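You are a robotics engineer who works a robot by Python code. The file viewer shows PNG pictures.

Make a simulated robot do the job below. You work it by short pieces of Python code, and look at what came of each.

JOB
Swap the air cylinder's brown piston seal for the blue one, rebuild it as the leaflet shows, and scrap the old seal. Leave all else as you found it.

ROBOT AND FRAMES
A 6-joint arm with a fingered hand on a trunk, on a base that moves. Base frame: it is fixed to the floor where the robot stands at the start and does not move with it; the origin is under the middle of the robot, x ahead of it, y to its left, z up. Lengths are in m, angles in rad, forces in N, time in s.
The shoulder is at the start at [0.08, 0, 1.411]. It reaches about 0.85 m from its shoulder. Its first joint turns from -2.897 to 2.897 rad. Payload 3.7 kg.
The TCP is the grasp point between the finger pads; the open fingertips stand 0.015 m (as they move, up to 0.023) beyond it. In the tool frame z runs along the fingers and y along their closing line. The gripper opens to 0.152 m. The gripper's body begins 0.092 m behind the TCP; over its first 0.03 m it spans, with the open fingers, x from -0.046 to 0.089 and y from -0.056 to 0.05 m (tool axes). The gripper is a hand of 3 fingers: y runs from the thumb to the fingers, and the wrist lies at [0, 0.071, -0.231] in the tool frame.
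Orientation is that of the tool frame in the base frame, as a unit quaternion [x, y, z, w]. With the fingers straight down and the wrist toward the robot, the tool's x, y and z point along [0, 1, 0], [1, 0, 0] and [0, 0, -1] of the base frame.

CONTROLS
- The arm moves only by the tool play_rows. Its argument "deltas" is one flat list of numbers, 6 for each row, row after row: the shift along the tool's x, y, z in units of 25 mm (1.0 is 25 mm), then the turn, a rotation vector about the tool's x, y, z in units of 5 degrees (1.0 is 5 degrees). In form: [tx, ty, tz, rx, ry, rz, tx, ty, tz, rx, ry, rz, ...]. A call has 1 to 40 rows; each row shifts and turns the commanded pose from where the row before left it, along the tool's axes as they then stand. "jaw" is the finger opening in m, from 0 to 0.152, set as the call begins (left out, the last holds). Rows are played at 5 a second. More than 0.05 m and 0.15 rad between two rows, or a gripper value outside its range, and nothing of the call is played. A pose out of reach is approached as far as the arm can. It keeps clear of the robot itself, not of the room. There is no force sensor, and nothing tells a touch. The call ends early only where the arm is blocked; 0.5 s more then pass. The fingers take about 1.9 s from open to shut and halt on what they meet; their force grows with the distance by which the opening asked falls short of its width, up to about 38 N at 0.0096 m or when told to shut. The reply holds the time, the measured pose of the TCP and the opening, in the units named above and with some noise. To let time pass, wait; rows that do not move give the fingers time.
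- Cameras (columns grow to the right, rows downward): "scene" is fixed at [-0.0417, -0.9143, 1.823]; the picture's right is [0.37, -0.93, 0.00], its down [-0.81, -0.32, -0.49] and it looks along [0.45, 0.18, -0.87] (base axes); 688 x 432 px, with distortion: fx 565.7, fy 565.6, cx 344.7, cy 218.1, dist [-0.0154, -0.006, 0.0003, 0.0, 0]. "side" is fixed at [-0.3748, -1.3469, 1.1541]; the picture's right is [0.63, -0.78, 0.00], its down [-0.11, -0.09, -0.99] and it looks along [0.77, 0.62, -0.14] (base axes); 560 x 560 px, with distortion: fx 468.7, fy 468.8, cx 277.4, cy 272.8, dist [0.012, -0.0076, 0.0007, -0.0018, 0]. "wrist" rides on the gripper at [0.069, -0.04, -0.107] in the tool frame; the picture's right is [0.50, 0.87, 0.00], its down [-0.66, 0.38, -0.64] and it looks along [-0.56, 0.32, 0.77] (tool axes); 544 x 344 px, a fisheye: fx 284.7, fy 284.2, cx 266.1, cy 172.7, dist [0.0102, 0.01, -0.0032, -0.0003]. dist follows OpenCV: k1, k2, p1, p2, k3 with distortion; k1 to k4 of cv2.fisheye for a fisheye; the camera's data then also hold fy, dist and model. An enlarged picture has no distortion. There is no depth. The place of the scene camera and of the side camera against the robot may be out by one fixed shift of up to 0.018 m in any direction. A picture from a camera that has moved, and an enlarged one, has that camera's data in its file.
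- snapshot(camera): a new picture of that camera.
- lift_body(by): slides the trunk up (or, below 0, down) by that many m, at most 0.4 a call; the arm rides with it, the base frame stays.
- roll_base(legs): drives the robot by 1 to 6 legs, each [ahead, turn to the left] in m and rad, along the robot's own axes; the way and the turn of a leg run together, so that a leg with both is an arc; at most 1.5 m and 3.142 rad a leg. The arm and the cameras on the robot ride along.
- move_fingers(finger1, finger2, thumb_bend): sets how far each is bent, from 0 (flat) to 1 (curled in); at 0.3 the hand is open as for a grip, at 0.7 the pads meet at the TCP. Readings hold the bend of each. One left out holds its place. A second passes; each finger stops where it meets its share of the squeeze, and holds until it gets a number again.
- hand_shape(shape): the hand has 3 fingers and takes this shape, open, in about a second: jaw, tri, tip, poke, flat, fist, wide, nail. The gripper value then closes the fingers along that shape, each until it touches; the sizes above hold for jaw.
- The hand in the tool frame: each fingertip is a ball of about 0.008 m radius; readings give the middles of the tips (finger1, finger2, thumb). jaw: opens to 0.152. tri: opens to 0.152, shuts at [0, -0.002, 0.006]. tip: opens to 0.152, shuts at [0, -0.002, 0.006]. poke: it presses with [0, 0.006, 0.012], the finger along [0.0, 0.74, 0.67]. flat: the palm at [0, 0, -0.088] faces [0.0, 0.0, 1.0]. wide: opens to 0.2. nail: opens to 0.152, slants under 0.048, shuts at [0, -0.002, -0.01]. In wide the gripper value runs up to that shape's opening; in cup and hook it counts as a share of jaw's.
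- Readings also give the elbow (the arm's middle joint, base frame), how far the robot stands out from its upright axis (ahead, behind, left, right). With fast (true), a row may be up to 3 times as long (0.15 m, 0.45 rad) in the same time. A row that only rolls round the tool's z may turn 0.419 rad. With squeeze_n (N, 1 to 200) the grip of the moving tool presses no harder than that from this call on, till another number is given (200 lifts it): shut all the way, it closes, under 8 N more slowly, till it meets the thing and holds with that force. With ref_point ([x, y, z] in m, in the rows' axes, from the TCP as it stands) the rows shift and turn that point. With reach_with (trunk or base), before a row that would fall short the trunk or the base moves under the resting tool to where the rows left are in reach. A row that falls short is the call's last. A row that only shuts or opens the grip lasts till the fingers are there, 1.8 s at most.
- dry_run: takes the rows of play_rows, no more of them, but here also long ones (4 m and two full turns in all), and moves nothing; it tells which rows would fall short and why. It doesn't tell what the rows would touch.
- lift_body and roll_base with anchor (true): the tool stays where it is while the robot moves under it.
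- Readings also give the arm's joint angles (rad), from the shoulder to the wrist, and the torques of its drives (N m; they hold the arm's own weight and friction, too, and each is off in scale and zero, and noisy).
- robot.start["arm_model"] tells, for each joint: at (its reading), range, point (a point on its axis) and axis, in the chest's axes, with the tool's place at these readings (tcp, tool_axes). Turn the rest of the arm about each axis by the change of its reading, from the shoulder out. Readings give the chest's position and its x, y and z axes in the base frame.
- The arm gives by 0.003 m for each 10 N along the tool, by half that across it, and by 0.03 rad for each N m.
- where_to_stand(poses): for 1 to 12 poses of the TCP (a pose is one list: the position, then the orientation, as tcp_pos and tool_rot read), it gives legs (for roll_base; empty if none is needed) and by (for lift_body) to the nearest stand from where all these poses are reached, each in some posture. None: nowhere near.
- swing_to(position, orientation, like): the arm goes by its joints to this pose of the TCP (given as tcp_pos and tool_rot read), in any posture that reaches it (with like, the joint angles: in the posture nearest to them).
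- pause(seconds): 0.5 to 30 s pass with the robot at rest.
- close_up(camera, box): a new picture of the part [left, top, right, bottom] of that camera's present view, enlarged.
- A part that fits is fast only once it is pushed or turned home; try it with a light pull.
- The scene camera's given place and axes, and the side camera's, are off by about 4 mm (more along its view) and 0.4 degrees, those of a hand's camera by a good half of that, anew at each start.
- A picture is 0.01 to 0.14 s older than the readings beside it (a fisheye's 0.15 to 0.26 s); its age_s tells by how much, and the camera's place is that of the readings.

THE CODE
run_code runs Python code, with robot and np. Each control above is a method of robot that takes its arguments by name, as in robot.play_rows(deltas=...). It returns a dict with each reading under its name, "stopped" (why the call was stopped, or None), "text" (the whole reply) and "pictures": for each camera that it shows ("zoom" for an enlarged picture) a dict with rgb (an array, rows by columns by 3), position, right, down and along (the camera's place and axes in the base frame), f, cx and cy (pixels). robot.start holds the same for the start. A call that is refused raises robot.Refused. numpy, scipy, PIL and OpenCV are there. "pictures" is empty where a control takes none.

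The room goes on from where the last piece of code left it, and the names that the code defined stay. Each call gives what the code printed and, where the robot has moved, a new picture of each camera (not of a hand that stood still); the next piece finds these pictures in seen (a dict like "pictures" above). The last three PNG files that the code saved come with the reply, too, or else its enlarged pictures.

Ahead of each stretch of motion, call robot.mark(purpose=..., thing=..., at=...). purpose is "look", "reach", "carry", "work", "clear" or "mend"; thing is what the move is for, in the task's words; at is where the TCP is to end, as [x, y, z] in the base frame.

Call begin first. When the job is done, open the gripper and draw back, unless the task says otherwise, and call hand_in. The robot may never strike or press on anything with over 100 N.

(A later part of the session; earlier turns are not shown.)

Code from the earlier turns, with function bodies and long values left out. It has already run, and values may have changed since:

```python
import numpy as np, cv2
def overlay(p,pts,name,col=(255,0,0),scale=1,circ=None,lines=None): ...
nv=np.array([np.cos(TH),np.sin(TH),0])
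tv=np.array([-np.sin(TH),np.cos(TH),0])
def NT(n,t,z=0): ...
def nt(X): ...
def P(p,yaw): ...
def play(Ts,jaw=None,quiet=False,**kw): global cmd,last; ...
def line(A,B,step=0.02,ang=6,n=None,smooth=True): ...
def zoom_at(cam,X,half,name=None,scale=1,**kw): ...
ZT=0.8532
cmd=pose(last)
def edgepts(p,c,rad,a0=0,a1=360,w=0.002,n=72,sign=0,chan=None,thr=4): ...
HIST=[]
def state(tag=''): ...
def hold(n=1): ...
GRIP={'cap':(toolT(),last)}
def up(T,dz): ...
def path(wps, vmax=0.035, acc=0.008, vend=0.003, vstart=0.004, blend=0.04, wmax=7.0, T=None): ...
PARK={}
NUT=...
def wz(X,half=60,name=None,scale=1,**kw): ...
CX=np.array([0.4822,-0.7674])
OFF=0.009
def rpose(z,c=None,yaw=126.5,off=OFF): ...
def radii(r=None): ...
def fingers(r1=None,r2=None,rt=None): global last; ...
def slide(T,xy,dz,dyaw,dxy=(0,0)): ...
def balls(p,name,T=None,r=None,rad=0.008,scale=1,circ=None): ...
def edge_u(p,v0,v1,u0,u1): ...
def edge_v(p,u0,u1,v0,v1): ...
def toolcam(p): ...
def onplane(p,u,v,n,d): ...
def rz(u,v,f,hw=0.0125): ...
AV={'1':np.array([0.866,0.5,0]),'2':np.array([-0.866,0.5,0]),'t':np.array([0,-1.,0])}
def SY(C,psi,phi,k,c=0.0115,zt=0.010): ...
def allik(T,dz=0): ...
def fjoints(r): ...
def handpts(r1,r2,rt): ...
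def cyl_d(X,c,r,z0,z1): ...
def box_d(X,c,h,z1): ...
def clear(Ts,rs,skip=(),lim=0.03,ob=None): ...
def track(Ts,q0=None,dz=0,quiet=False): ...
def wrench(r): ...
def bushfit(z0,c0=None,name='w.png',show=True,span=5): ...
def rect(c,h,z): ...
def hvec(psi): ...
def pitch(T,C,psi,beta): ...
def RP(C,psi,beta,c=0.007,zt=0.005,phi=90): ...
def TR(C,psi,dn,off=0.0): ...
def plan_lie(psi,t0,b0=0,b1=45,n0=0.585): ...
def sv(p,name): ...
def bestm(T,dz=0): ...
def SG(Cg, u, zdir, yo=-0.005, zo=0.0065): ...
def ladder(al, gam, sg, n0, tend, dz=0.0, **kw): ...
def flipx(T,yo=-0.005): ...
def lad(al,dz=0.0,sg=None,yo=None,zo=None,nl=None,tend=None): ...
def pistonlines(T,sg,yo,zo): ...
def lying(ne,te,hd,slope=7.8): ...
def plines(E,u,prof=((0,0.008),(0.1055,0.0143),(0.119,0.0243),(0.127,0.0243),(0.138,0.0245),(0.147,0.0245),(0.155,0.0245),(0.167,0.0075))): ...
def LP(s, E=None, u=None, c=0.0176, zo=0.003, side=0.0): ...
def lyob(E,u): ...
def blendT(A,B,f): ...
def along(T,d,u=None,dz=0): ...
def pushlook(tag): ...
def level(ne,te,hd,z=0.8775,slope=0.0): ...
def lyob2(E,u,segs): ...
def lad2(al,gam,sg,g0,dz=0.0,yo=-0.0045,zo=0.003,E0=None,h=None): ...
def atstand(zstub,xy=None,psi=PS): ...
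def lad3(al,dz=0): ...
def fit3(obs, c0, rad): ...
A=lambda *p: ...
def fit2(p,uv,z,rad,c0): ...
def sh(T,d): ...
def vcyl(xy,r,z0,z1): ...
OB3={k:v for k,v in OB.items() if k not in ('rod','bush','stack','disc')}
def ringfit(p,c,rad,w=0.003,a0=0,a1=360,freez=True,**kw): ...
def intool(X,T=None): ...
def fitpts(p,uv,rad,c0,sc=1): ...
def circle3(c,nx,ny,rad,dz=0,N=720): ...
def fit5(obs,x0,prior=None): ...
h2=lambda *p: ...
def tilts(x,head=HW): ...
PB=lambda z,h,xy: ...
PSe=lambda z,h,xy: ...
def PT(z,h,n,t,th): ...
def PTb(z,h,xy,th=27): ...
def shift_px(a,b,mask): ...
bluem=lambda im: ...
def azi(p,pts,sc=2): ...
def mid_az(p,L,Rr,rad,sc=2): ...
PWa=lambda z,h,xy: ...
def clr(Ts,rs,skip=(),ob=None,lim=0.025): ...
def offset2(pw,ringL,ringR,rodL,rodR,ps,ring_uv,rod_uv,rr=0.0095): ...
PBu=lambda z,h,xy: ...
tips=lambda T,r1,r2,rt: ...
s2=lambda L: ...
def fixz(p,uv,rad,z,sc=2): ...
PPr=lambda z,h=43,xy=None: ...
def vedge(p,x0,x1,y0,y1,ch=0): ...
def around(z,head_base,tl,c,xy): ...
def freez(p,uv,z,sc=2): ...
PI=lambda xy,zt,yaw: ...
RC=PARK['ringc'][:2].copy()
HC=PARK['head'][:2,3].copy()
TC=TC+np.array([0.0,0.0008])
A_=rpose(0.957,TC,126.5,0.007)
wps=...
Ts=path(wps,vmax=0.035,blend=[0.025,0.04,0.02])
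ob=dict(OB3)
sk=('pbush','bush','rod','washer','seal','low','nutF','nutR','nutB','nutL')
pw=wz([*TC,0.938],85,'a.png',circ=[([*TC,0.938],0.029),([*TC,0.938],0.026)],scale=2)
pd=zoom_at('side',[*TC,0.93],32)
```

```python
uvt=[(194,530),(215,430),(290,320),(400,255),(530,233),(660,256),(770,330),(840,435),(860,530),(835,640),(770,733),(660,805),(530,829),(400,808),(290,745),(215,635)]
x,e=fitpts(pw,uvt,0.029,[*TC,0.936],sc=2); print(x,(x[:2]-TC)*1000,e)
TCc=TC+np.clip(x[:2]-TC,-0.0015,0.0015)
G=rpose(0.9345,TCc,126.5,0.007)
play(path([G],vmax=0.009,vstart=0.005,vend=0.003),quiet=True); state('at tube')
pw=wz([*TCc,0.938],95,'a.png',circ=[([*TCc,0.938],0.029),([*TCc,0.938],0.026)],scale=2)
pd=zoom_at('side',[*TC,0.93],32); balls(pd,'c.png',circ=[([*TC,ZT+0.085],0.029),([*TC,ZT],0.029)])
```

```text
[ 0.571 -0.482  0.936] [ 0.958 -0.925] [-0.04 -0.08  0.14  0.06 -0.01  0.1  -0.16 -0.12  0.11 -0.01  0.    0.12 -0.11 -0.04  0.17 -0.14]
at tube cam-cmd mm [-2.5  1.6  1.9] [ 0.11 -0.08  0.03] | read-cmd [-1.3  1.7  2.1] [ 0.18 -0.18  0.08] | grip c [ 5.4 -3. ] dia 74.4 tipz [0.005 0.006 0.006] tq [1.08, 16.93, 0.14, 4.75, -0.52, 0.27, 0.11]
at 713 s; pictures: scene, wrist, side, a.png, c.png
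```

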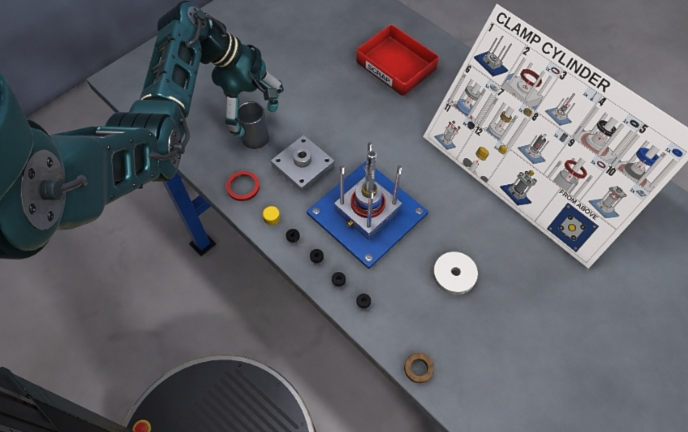

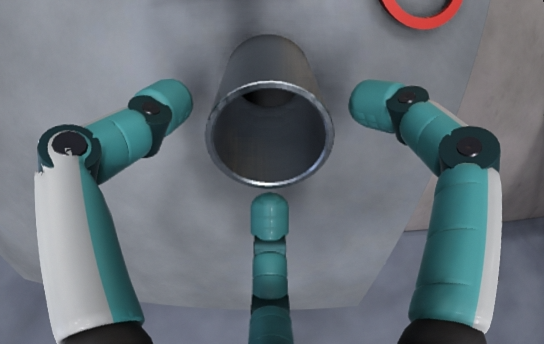

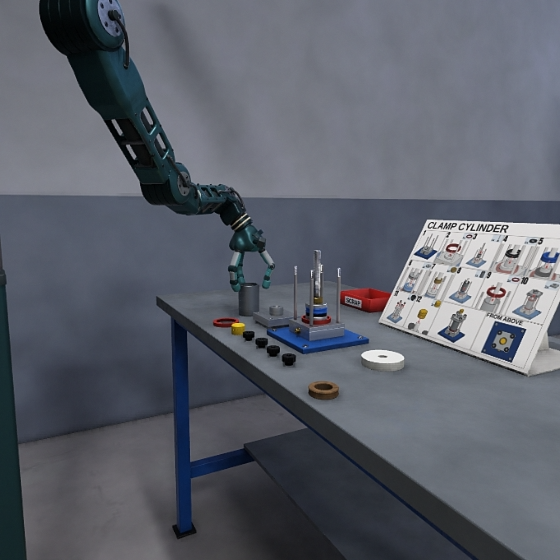

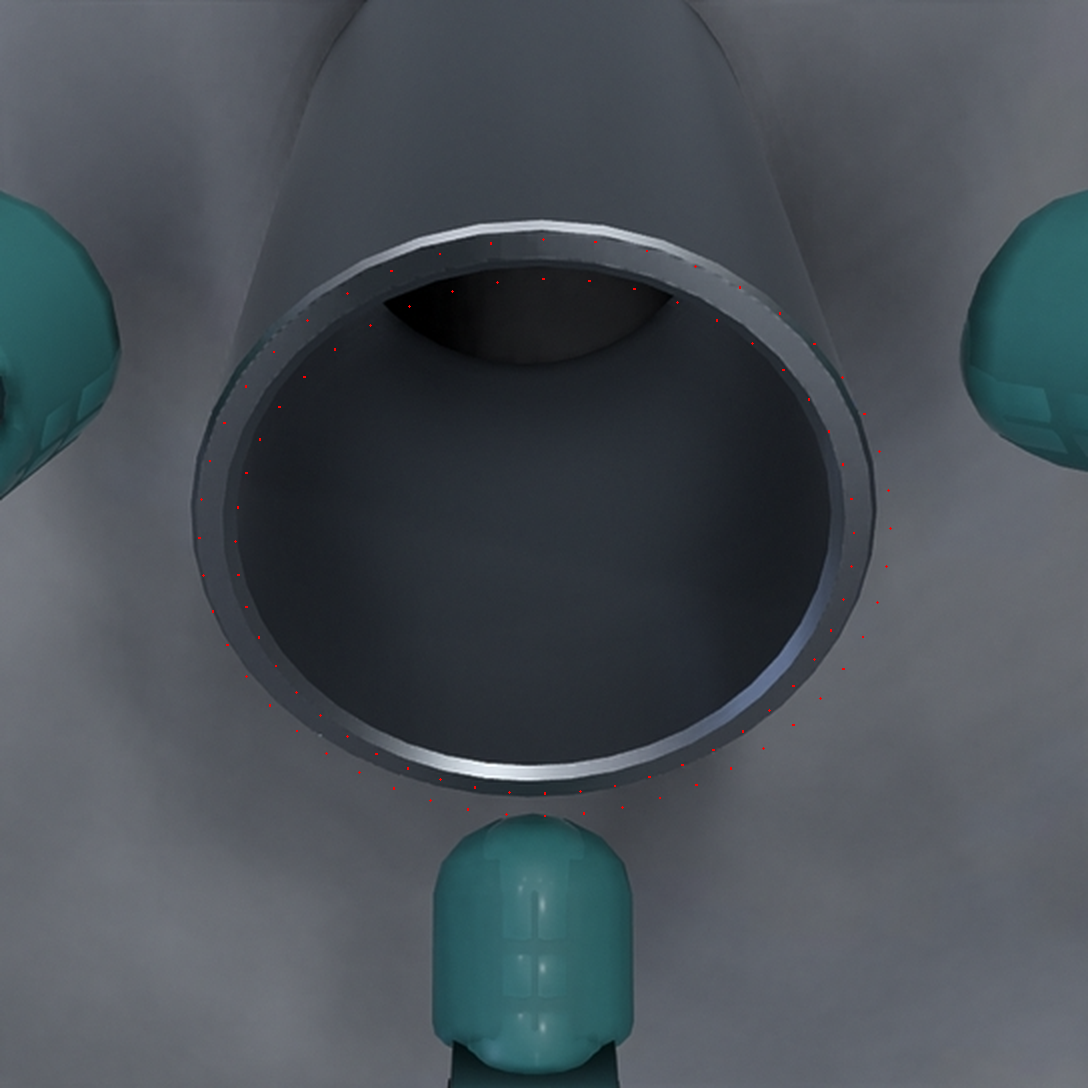

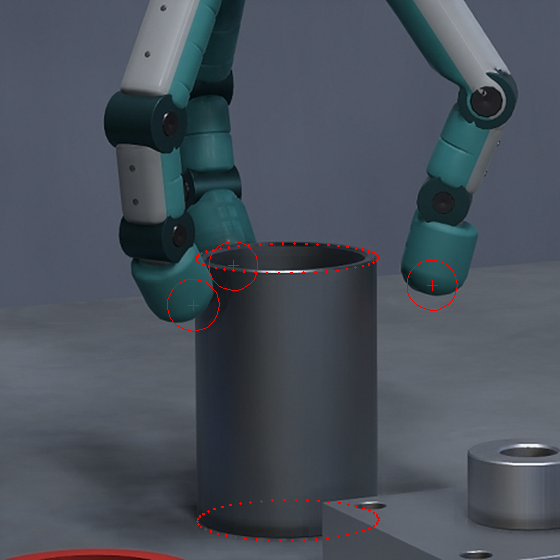

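```python
uvt=[(192,510),(210,415),(285,305),(400,243),(540,220),(670,240),(785,308),(855,405),(877,505),(853,612),(785,705),(670,775),(540,797),(405,777),(290,715),(213,615)]
x,e=fitpts(pw,uvt,0.029,[*TC,0.936],sc=2); print(x,(x[:2]-TCc)*1000,e, intool(x))
play(line(cmd,up(cmd,-0.0022),n=2),quiet=True); state('at tube')
pw=wz([*TCc,0.937],95)
def fit_top(p,c,rad,ws=(0.002,0.0008),**kw):
    c=np.array(c,float)
    for w in ws:
        uv=edgepts(p,c,rad,w=w,**kw); c,e=fitpts(p,uv,rad,c); 
        good=np.abs(e)<max(0.25,2*np.median(np.abs(e))); c,e=fitpts(p,uv[good],rad,c)
    return c,float(np.std(e)),int(good.sum())
c_,e,n_=fit_top(pw,x,0.029,a0=-113.5+70,a1=-113.5+290,chan=[1,1,1],sign=1,thr=3); print(c_,e,n_,intool(c_))
overlay(pw,None,'a.png',circ=[(c_,0.029)],scale=2)
```

```text
[ 0.571 -0.484  0.936] [ 0.484 -1.183] [-0.16 -0.05  0.29 -0.05 -0.11  0.08  0.03 -0.08 -0.05 -0.06  0.07  0.21 -0.11 -0.09  0.07  0.02] [ 6.4 -4.7 -1.9]
at tube cam-cmd mm [-2.7  0.2  2.8] [ 0.05 -0.02  0.12] | read-cmd [-0.8  0.6  2.2] [ 0.18 -0.18  0.08] | grip c [ 5.4 -3. ] dia 74.4 tipz [0.005 0.006 0.006] tq [0.46, 17.54, -0.12, 4.79, -0.51, 0.01, 0.17]
[ 0.571 -0.483  0.937] 0.05995937853367134 69 [ 6.3 -4.6 -4.3]
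at 714 s; pictures: scene, wrist, side, a.png
```

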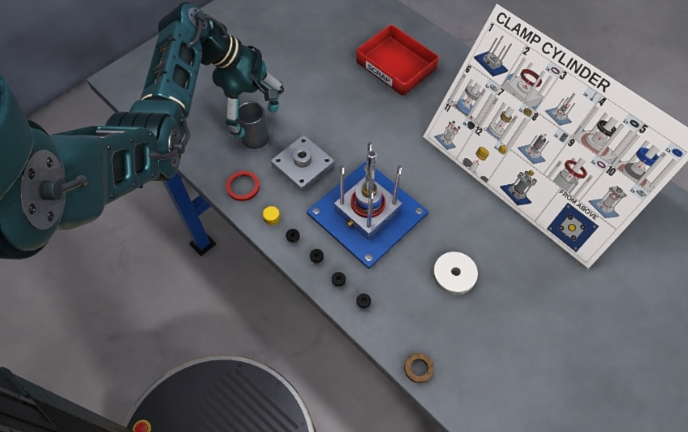

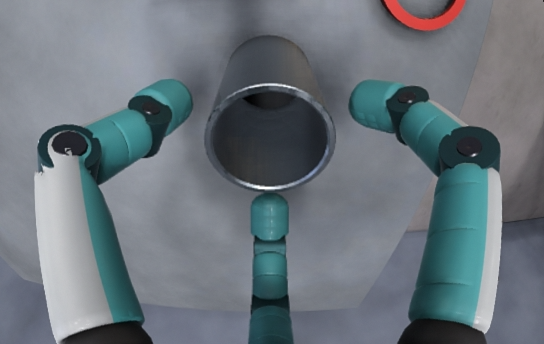

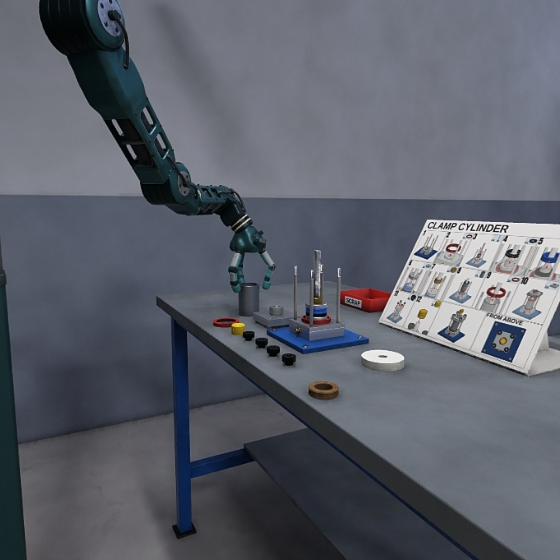

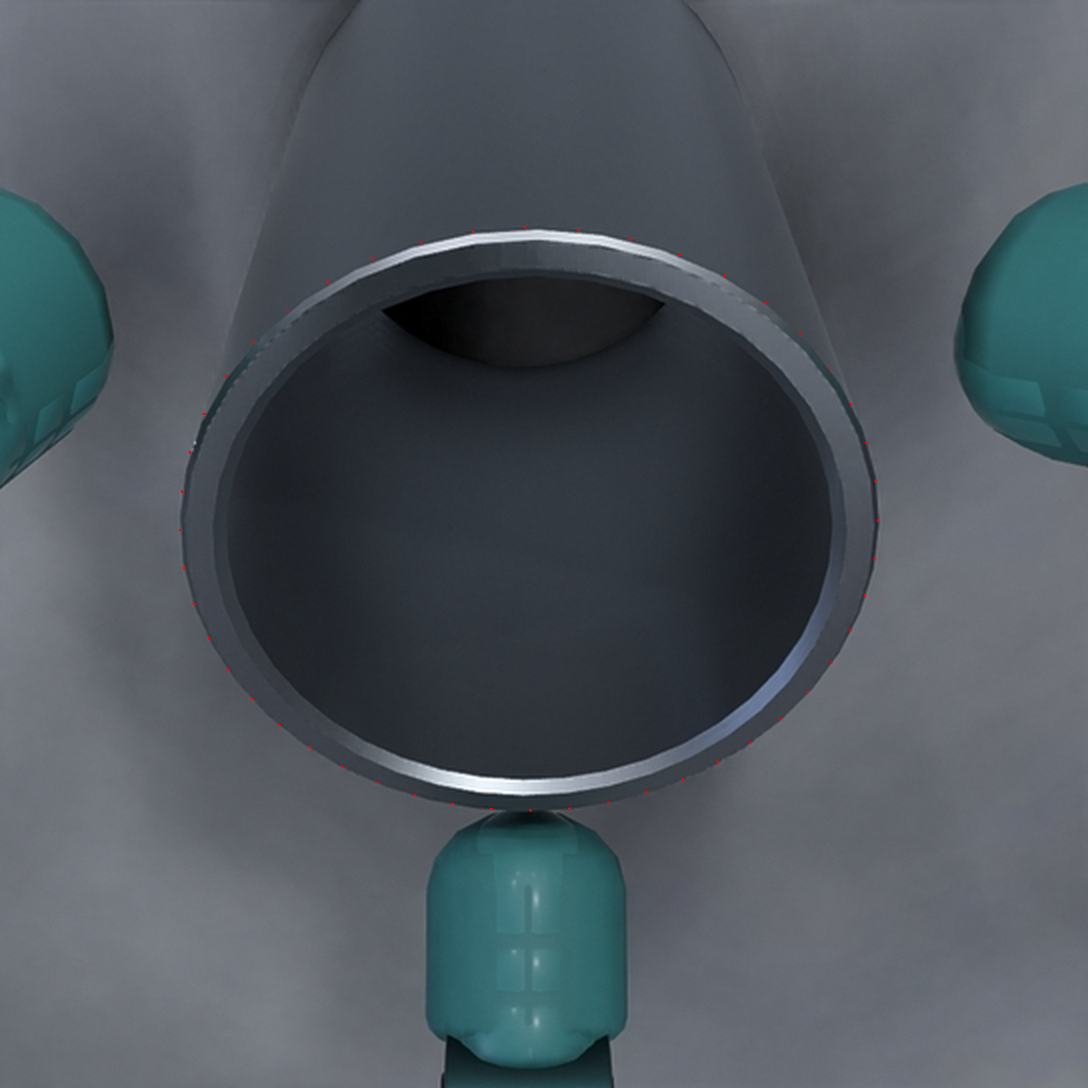

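```python
def contact(c,Rr):
    c=np.array(c[:2]); out=[]
    for k in '12t':
        a=AV[k][:2]; s=a@c; out.append(s+np.sqrt(Rr**2-(c@c-s*s)))
    return np.array(out)
rc=contact([0.0060,-0.0043],0.037); print(rc)
pdb=zoom_at('side',[*TC,0.90],32)
fingers(*(rc-0.0045))
play(hold(1),quiet=True); state('tube grip'); print(radii())
pw=wz([*TCc,0.937],95); c2,e,n_=fit_top(pw,c_,0.029,a0=-113.5+130,a1=-113.5+230,chan=[1,1,1],sign=1,thr=3); print(c2,e,n_,intool(c2))
overlay(pw,None,'a.png',circ=[(c_,0.029)])
pd=zoom_at('side',[*TC,0.90],32,'c.png',circ=[([*TC,ZT+0.085],0.029),([*TC,ZT],0.029)])
```

```text
[0.039 0.03  0.041]
t 714.9 bend [0.54, 0.6, 0.56] radii [0.038 0.028 0.038] z [0.007 0.008 0.007] None
tube grip cam-cmd mm [-1.2  2.6  3. ] [ 0.11 -0.16  0.12] | read-cmd [1.  0.8 4.5] [ 0.22 -0.29  0.08] | grip c [ 7.2 -4.1] dia 53.4 tipz [0.007 0.008 0.007] tq [1.15, 14.47, -0.33, 3.94, -0.55, -0.35, -0.11]
[0.038 0.026 0.038]
[ 0.572 -0.481  0.933] 0.26716100014785094 64 [ 5.  -3.1 -0.8]
at 715 s; pictures: scene, wrist, side, a.png, c.png
```

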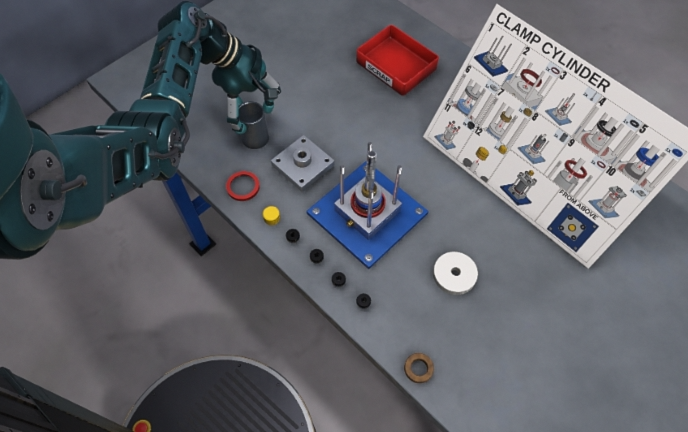

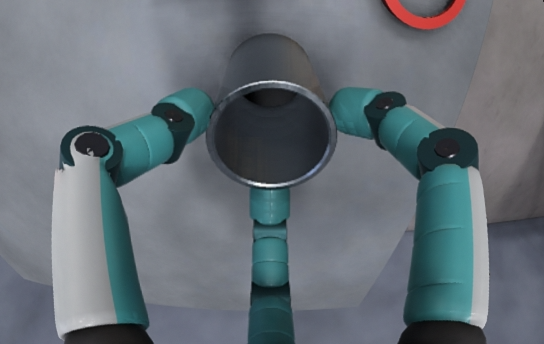

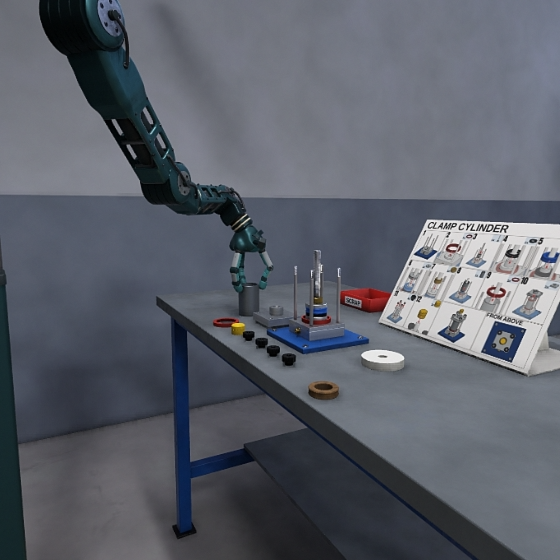

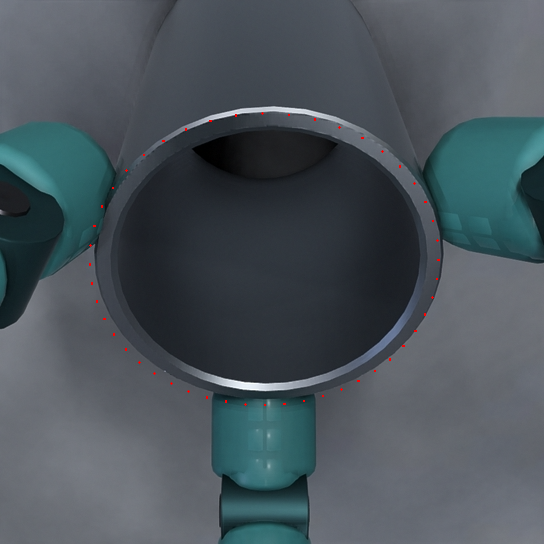

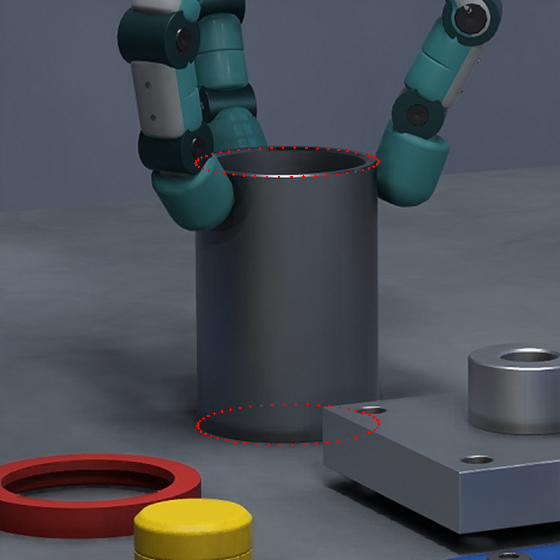

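```python
ct=np.array([0.0068,-0.0042])     # tube axis in the tool
def TP(xy,z,yaw=126.5,c=None):
    c=ct if c is None else c
    T=P([xy[0],xy[1],z],yaw); T[:3,3]-=T[:3,:3]@np.r_[c,0]; return T
c0=(cmd@np.r_[ct,0,1])[:2]
E=TP(CX,1.147)
wps=[(TP(c0,0.975),0.015),TP(NT(0.725,-0.30,0)[:2],1.09),TP(NT(0.74,-0.42,0)[:2],1.153),(TP(CX,1.153),0.025),(E,0.005)]
Ts=path(wps,vmax=0.032,vstart=0.003,acc=0.006,blend=[0.025,0.05,0.04,0.006])
print(track(Ts))
for T in Ts:
    Xd=(T@[*ct,0.083,1])[:3]
    dm=min(np.linalg.norm(Xd[:2]-NUT[k][:2]) for k in 'FRBL')-0.004
    print(np.round(nt(Xd),4),'studs gap %.0f above %.0f'%((dm-0.029)*1000,(Xd[2]-1.0187)*1000),'rod gap %.0f above %.0f'%((np.linalg.norm(Xd[:2]-CX)-0.037)*1000,(Xd[2]-1.056)*1000),'head',round(np.linalg.norm(Xd[:2]-HC)-0.029-0.05,3))
```

```text
rows 20 min margin 0.08 @13 max jump 0.11 min |q6| 1.38 end q [-0.009  0.568  0.     1.937 -0.394 -1.878 -2.778]
0.0826909421590738
[ 0.716 -0.216  0.855] studs gap 228 above -164 rod gap 260 above -201 head 0.047
[ 0.716 -0.216  0.867] studs gap 228 above -152 rod gap 260 above -189 head 0.047
[ 0.716 -0.216  0.881] studs gap 227 above -138 rod gap 260 above -175 head 0.046
[ 0.717 -0.22   0.894] studs gap 223 above -124 rod gap 256 above -162 head 0.042
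[ 0.718 -0.229  0.91 ] studs gap 214 above -108 rod gap 247 above -146 head 0.033
[ 0.719 -0.244  0.93 ] studs gap 200 above -88 rod gap 232 above -126 head 0.018
[ 0.721 -0.262  0.955] studs gap 182 above -64 rod gap 214 above -102 head 0.001
[ 0.723 -0.28   0.979] studs gap 163 above -40 rod gap 196 above -77 head -0.018
[ 0.725 -0.301  1.001] studs gap 142 above -18 rod gap 174 above -55 head -0.039
[ 0.728 -0.326  1.019] studs gap 118 above 1 rod gap 150 above -37 head -0.063
[ 0.732 -0.352  1.034] studs gap 92 above 16 rod gap 123 above -22 head -0.066
[ 0.735 -0.38   1.049] studs gap 66 above 30 rod gap 95 above -7 head -0.039
[ 0.738 -0.407  1.061] studs gap 41 above 42 rod gap 68 above 5 head -0.012
[ 0.741 -0.43   1.067] studs gap 21 above 49 rod gap 44 above 11 head 0.012
[ 0.743 -0.454  1.07 ] studs gap 4 above 51 rod gap 21 above 14 head 0.035
[ 0.745 -0.477  1.07 ] studs gap -1 above 51 rod gap -2 above 14 head 0.058
[ 0.747 -0.495  1.07 ] studs gap 5 above 51 rod gap -20 above 14 head 0.076
[ 0.748 -0.506  1.07 ] studs gap 13 above 51 rod gap -32 above 14 head 0.088
[ 0.748 -0.511  1.068] studs gap 16 above 50 rod gap -37 above 12 head 0.093
[ 0.748 -0.511  1.064] studs gap 17 above 45 rod gap -37 above 8 head 0.093
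at 715 s; pictures: none, as the robot has not moved
```

```python
E=TP(CX,1.040)
wps=[(TP(c0,0.975),0.015),TP(NT(0.725,-0.30,0)[:2],1.09),TP(NT(0.74,-0.42,0)[:2],1.153),(TP(CX,1.155),0.025),(TP(CX,1.07),0.018),(E,0.012)]
Ts=path(wps,vmax=0.032,vstart=0.003,acc=0.006,blend=[0.025,0.05,0.04,0.014,0.01])
assert track(Ts)>0.03
for T in Ts[13:]:
    Xd=(T@[*ct,0.083,1])[:3]; r_=np.linalg.norm(Xd[:2]-CX); print(np.round(nt(Xd),4),round(r_,4),round(Xd[2]-1.056,4))
    assert Xd[2]>1.066 or r_<0.006 or r_>0.05
robot.mark(purpose='carry',thing='tube',at=list(TP(CX,0.9805)[:3,3]))
play(Ts,quiet=True); state('over piston'); print(radii())
cc=[([*CX,1.040-0.083],0.029),([*CX,1.042],0.029),([*CX,0.937],0.0245,(0,255,0))]
pd=zoom_at('side',[*CX,0.985],42,'c.png',circ=cc,scale=2)
pw=wz([*CX,1.00],100,'a.png',circ=cc+[([*CX,0.9053],0.0328,(0,255,255))],scale=2)
ps=zoom_at('scene',[*CX,0.97],40,'b.png',circ=cc+[([*CX,0.9053],0.0328,(0,255,255))])
```

```text
rows 26 min margin 0.08 @14 max jump 0.11 min |q6| 1.38 end q [-0.009  0.384  0.     1.78  -0.375 -1.561 -2.649]
[ 0.74  -0.427  1.067] 0.0852 0.0109
[ 0.743 -0.45   1.07 ] 0.0619 0.0144
[ 0.745 -0.474  1.071] 0.038 0.0152
[ 0.747 -0.497  1.072] 0.0145 0.0157
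[ 0.748 -0.51   1.066] 0.0016 0.0099
[ 0.748 -0.511  1.05 ] 0.0 -0.0058
[ 0.748 -0.511  1.033] 0.0 -0.0231
[ 0.748 -0.511  1.016] 0.0 -0.0404
[ 0.748 -0.511  0.998] 0.0 -0.0576
[ 0.748 -0.511  0.985] 0.0 -0.0711
[ 0.748 -0.511  0.973] 0.0 -0.0827
[ 0.748 -0.511  0.963] 0.0 -0.0933
[ 0.748 -0.511  0.957] 0.0 -0.099
over piston cam-cmd mm [-3.3  1.7 -0.4] [ 0.12 -0.08  0.15] | read-cmd [-1.1  1.1 -0.1] [ 0.18 -0.18  0.08] | grip c [ 7.2 -4.1] dia 53.4 tipz [0.007 0.007 0.007] tq [1.04, 13.79, -0.22, 5.14, -0.36, 0.85, 0.12]
[0.038 0.026 0.038]
at 721 s; pictures: scene, wrist, side, c.png, a.png, b.png
```

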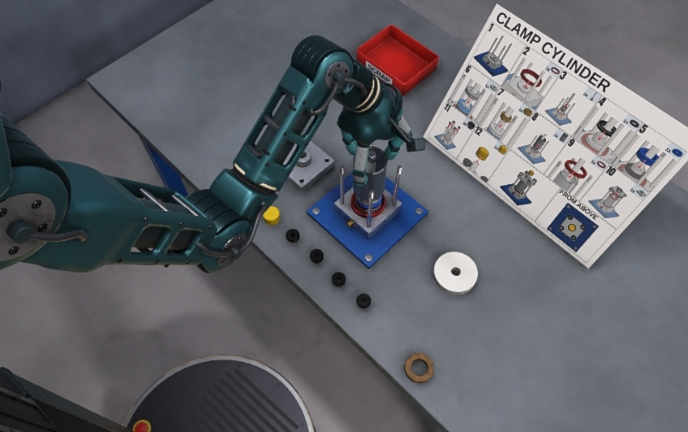

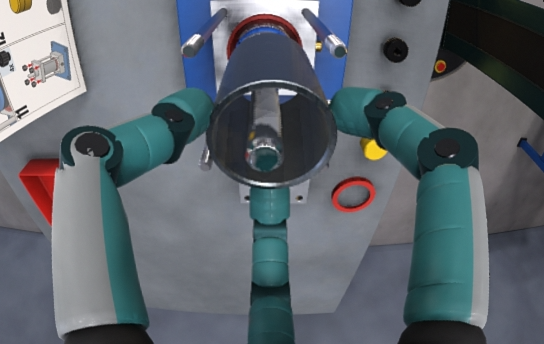

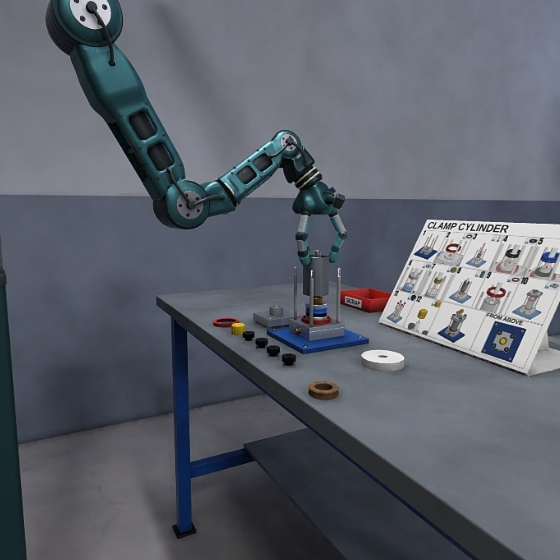

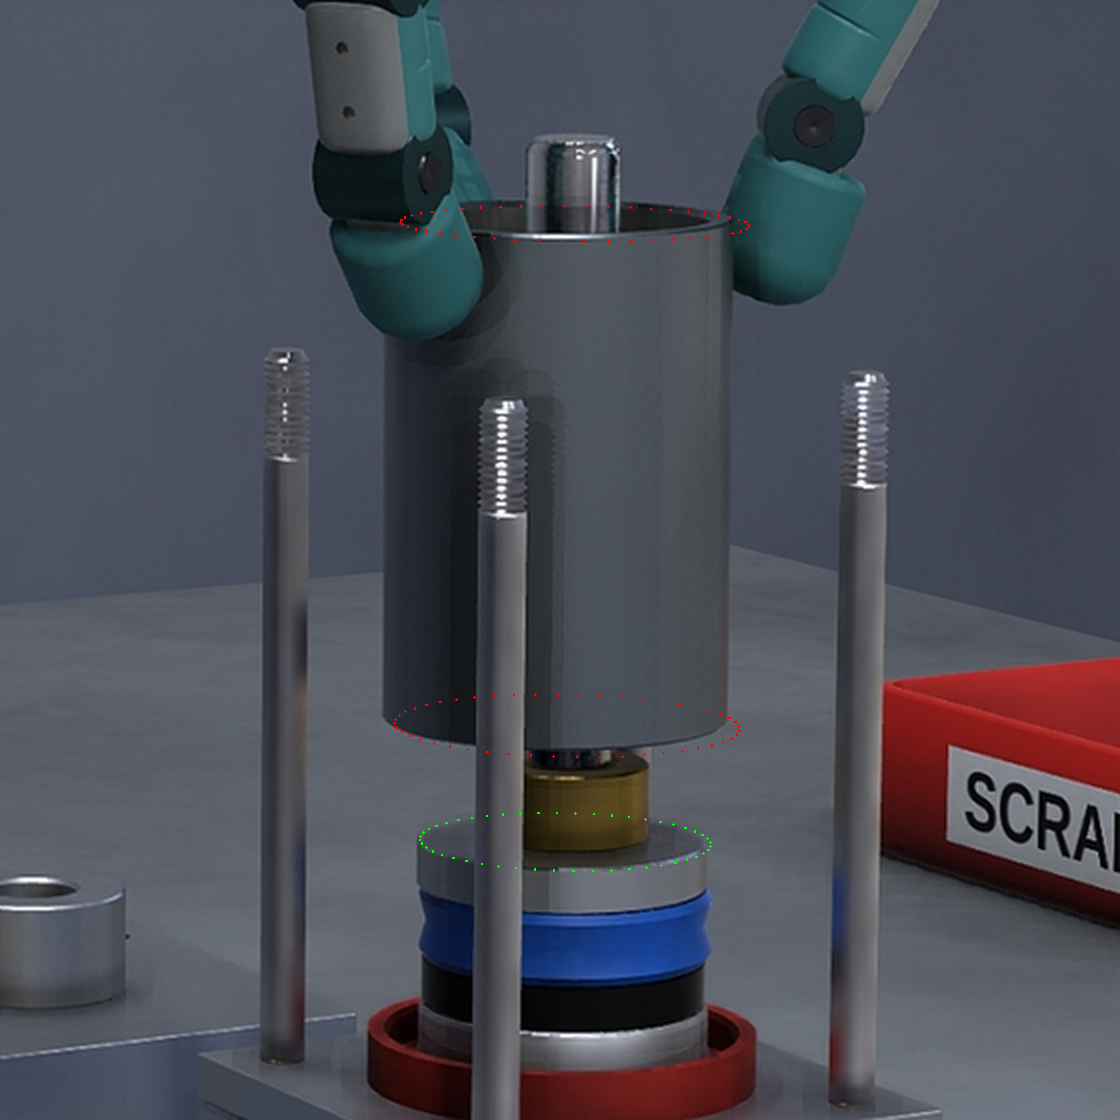

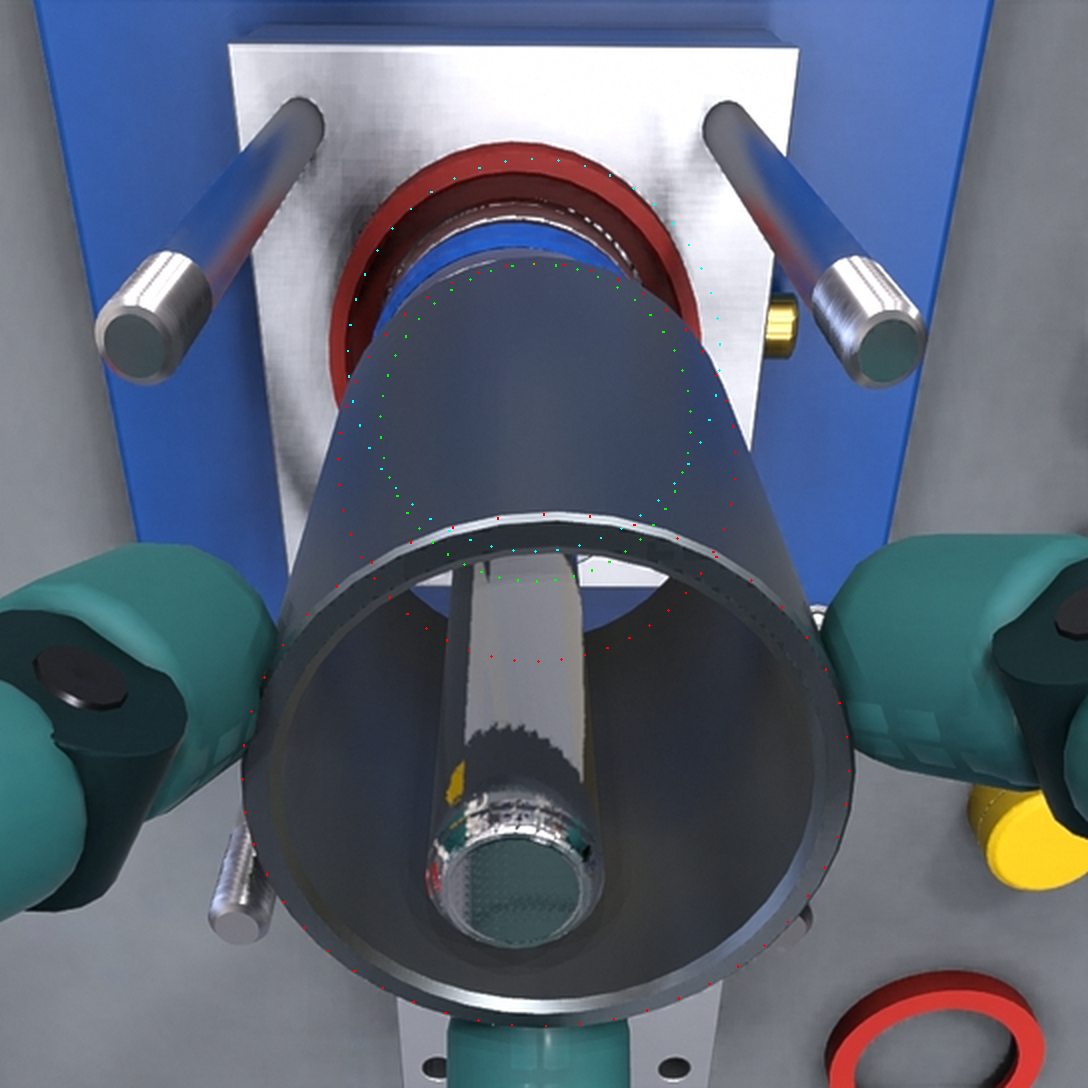

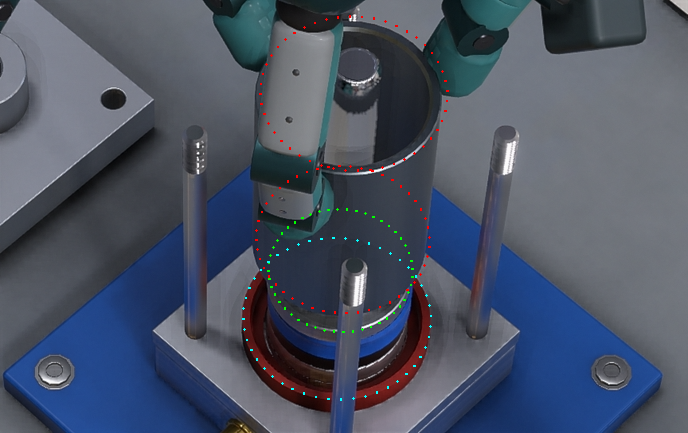

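```python
Cx=CX+nv[:2]*0.0024+tv[:2]*0.0004
E=TP(Cx,1.0255)
play(path([E],vmax=0.005,vstart=0.003,vend=0.002),quiet=True); state('near piston')
cc=[([*CX,1.0255-0.083],0.029),([*CX,1.0275],0.029),([*CX,0.937],0.0245,(0,255,0))]
pd=zoom_at('side',[*CX,0.975],42,'c.png',circ=cc,scale=2)
cw=[([*Cx,1.0255-0.083],0.029),([*Cx,1.0275],0.029),([*Cx,0.937],0.0245,(0,255,0)),([*Cx,0.9053],0.0328,(0,255,255)),([*Cx,1.056],0.006,(0,255,255))]
pw=wz([*CX,1.00],110,'a.png',circ=cw,scale=2)
ps=zoom_at('scene',[*CX,0.96],36,'b.png',circ=cc+[([*CX,0.9053],0.0328,(0,255,255))])
```

```text
near piston cam-cmd mm [-2.9  1.4  0.2] [ 0.12 -0.08  0.06] | read-cmd [-0.8 -0.2  1.4] [ 0.18 -0.18  0.08] | grip c [ 7.2 -4.1] dia 53.4 tipz [0.007 0.007 0.007] tq [1.49, 14.69, -0.42, 4.79, -0.28, 0.76, 0.03]
at 722 s; pictures: scene, wrist, side, c.png, a.png, b.png
```

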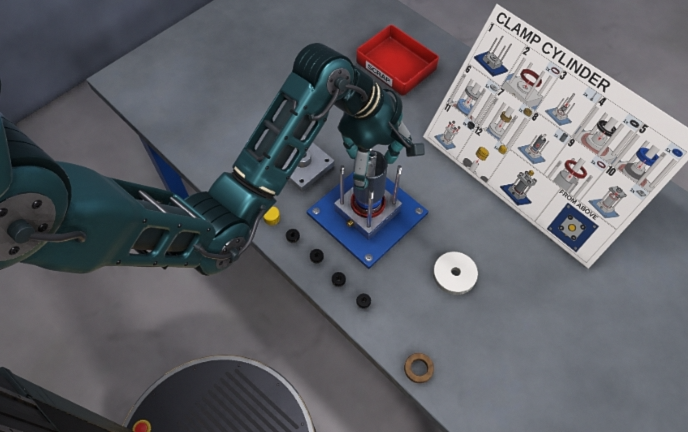

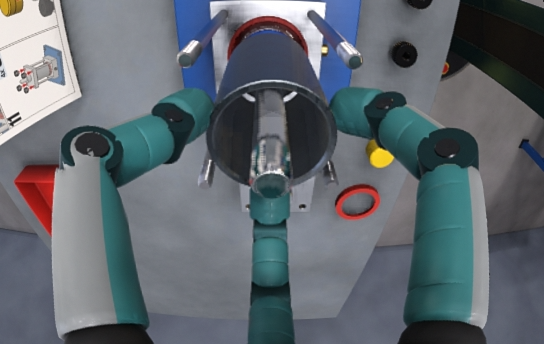

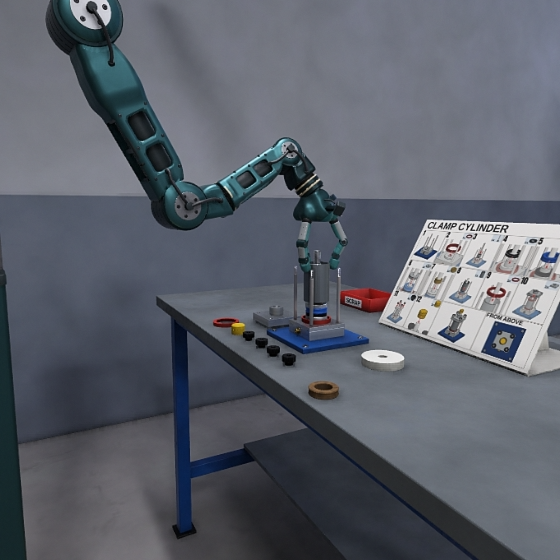

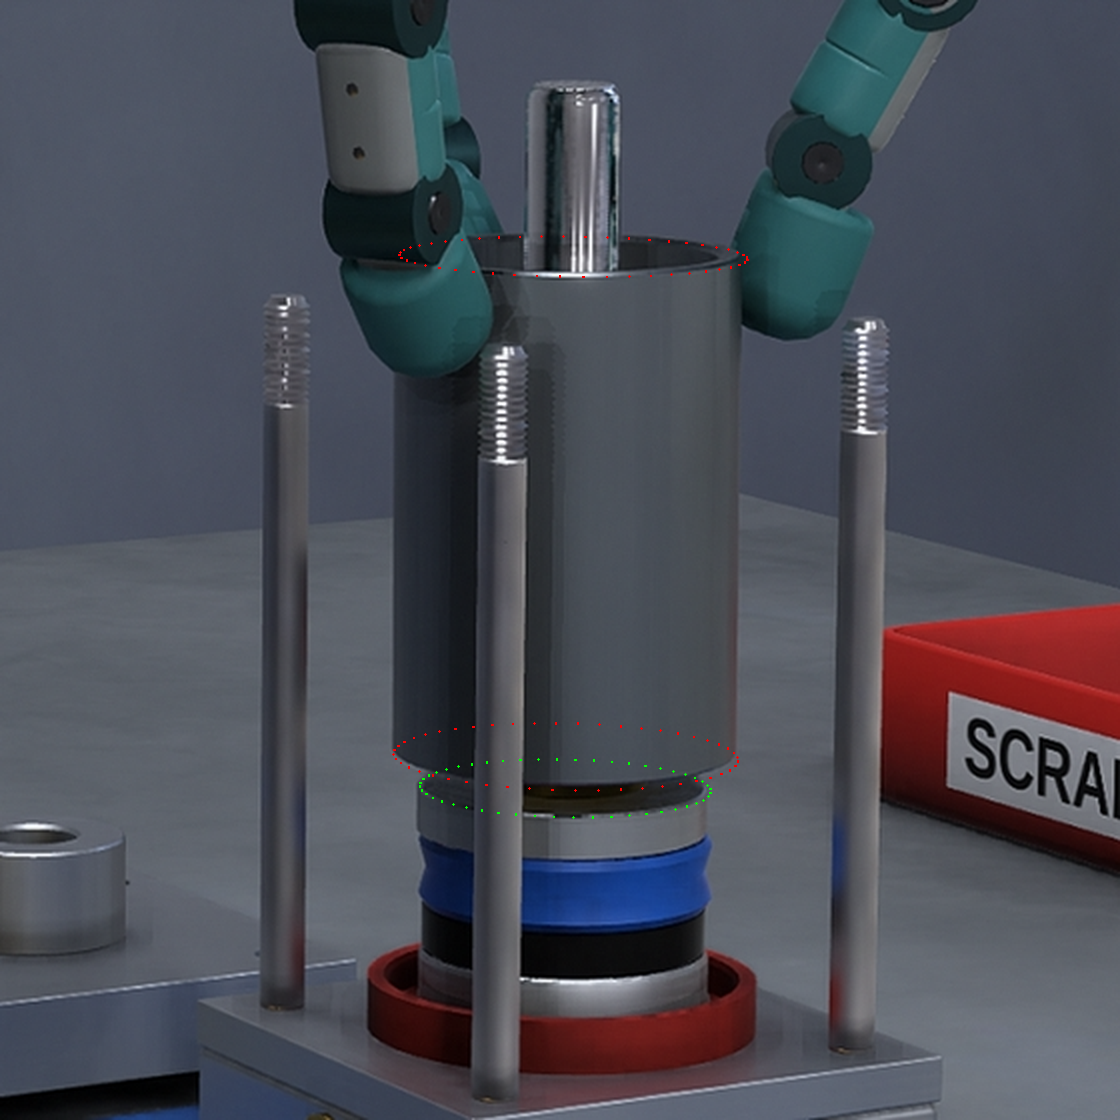

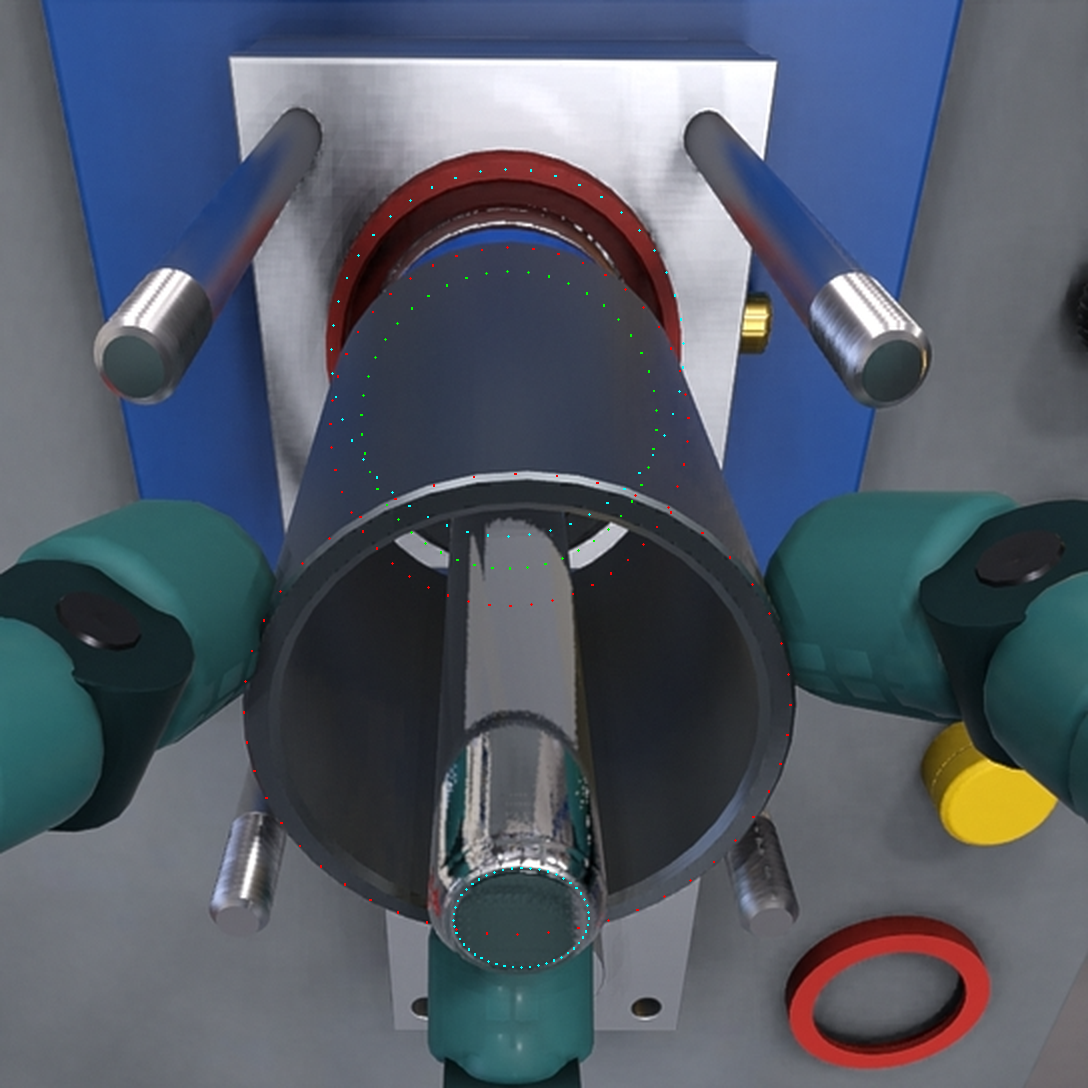

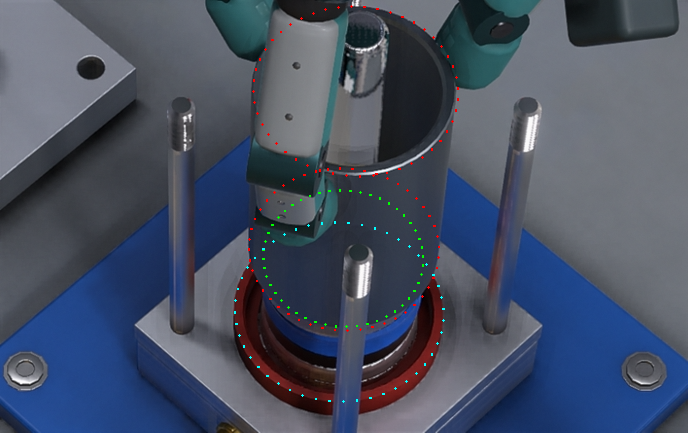

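```python
E=TP(Cx,1.002)
robot.mark(purpose='carry',thing='tube over the piston',at=list(TP(Cx,0.980)[:3,3]))
play(path([E],vmax=0.0035,vstart=0.002,vend=0.003),quiet=True); state('over seal'); print(radii())
cc=[([*CX,1.002-0.0825],0.029),([*CX,1.0045],0.029)]
pd=zoom_at('side',[*CX,0.965],42,'c.png',circ=cc)
pw=wz([*CX,0.98],130,'a.png',circ=[([*Cx,1.0045],0.029),([*Cx,0.9053],0.0328,(0,255,255)),([*Cx,1.056],0.006,(0,255,255))])
```

```text
over seal cam-cmd mm [-1.6  0.4 -1.1] [ 0.08 -0.05  0.1 ] | read-cmd [-1.   0.7 -1.9] [ 0.18 -0.18  0.08] | grip c [ 7.2 -4.1] dia 53.4 tipz [0.007 0.007 0.007] tq [0.54, 13.92, -0.16, 5.47, -0.35, 0.74, 0.06]
[0.038 0.026 0.038]
at 724 s; pictures: scene, wrist, side, c.png, a.png
```

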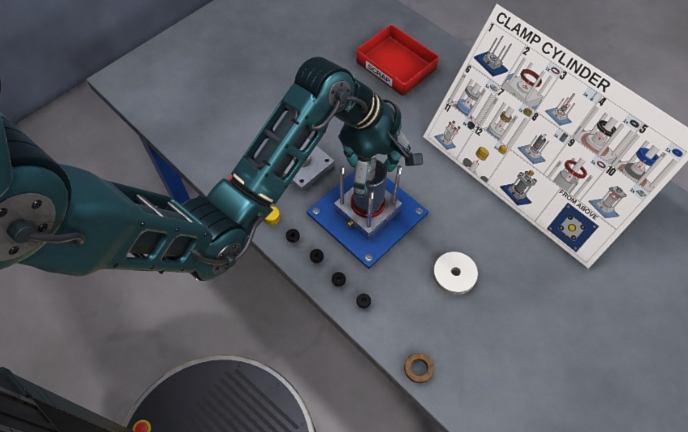

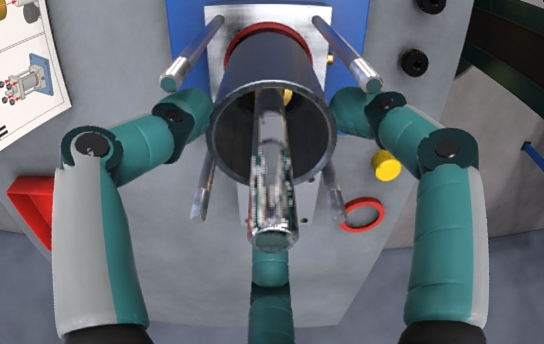

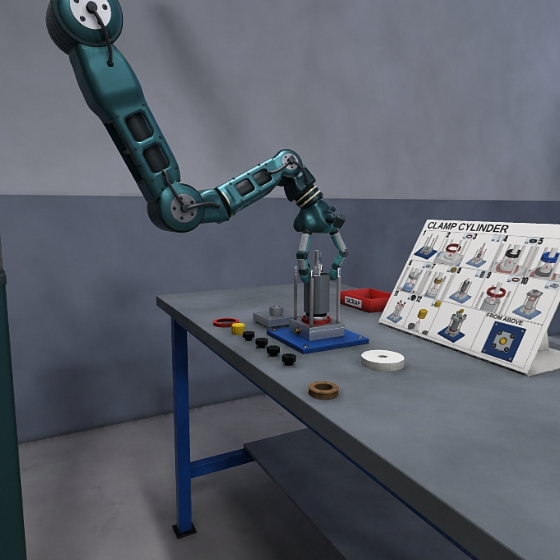

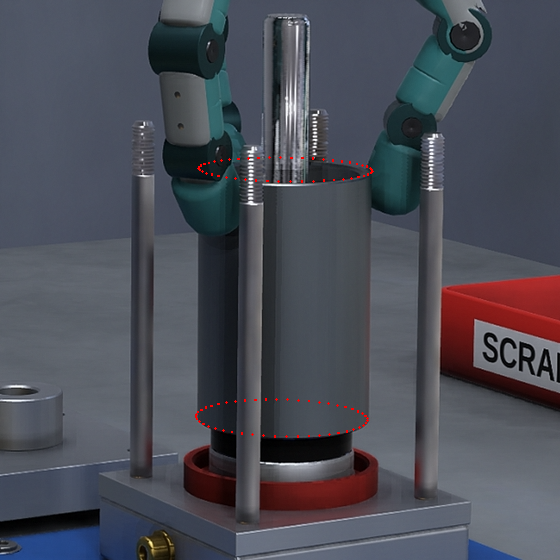

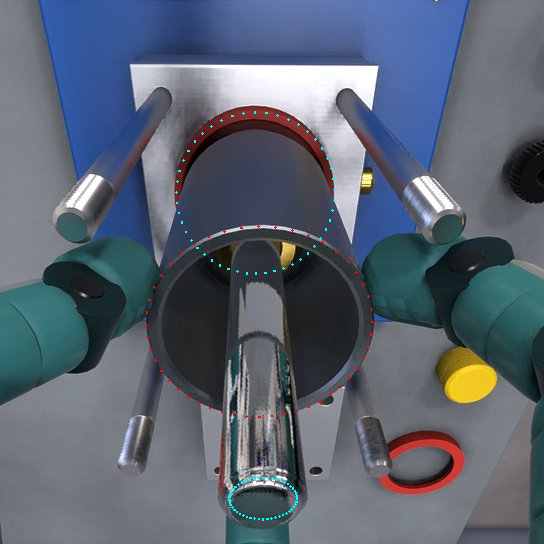

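```python
E=TP(Cx-nv[:2]*0.0004,0.9765)
play(path([E],vmax=0.004,vstart=0.003,vend=0.002),quiet=True); state('tube seated'); print(radii())
cc=[([*CX,0.9053],0.0328,(0,255,255)),([*CX,0.982],0.029)]
pd=zoom_at('side',[*CX,0.945],32,'c.png',circ=cc,scale=2)
pw=wz([*CX,0.96],130,'a.png',circ=[([*Cx,0.979],0.029),([*Cx,0.9053],0.0328,(0,255,255))])
```

```text
tube seated cam-cmd mm [-1.4  0.3  4.5] [ 0.06 -0.29  0.02] | read-cmd [-0.6 -0.5  4.7] [ 0.22 -0.29  0.08] | grip c [ 7.2 -4.1] dia 53.4 tipz [0.007 0.007 0.007] tq [0.73, 10.81, -0.14, 4.19, -0.33, 0.52, 0.21]
[0.038 0.026 0.038]
at 726 s; pictures: scene, wrist, side, c.png, a.png
```

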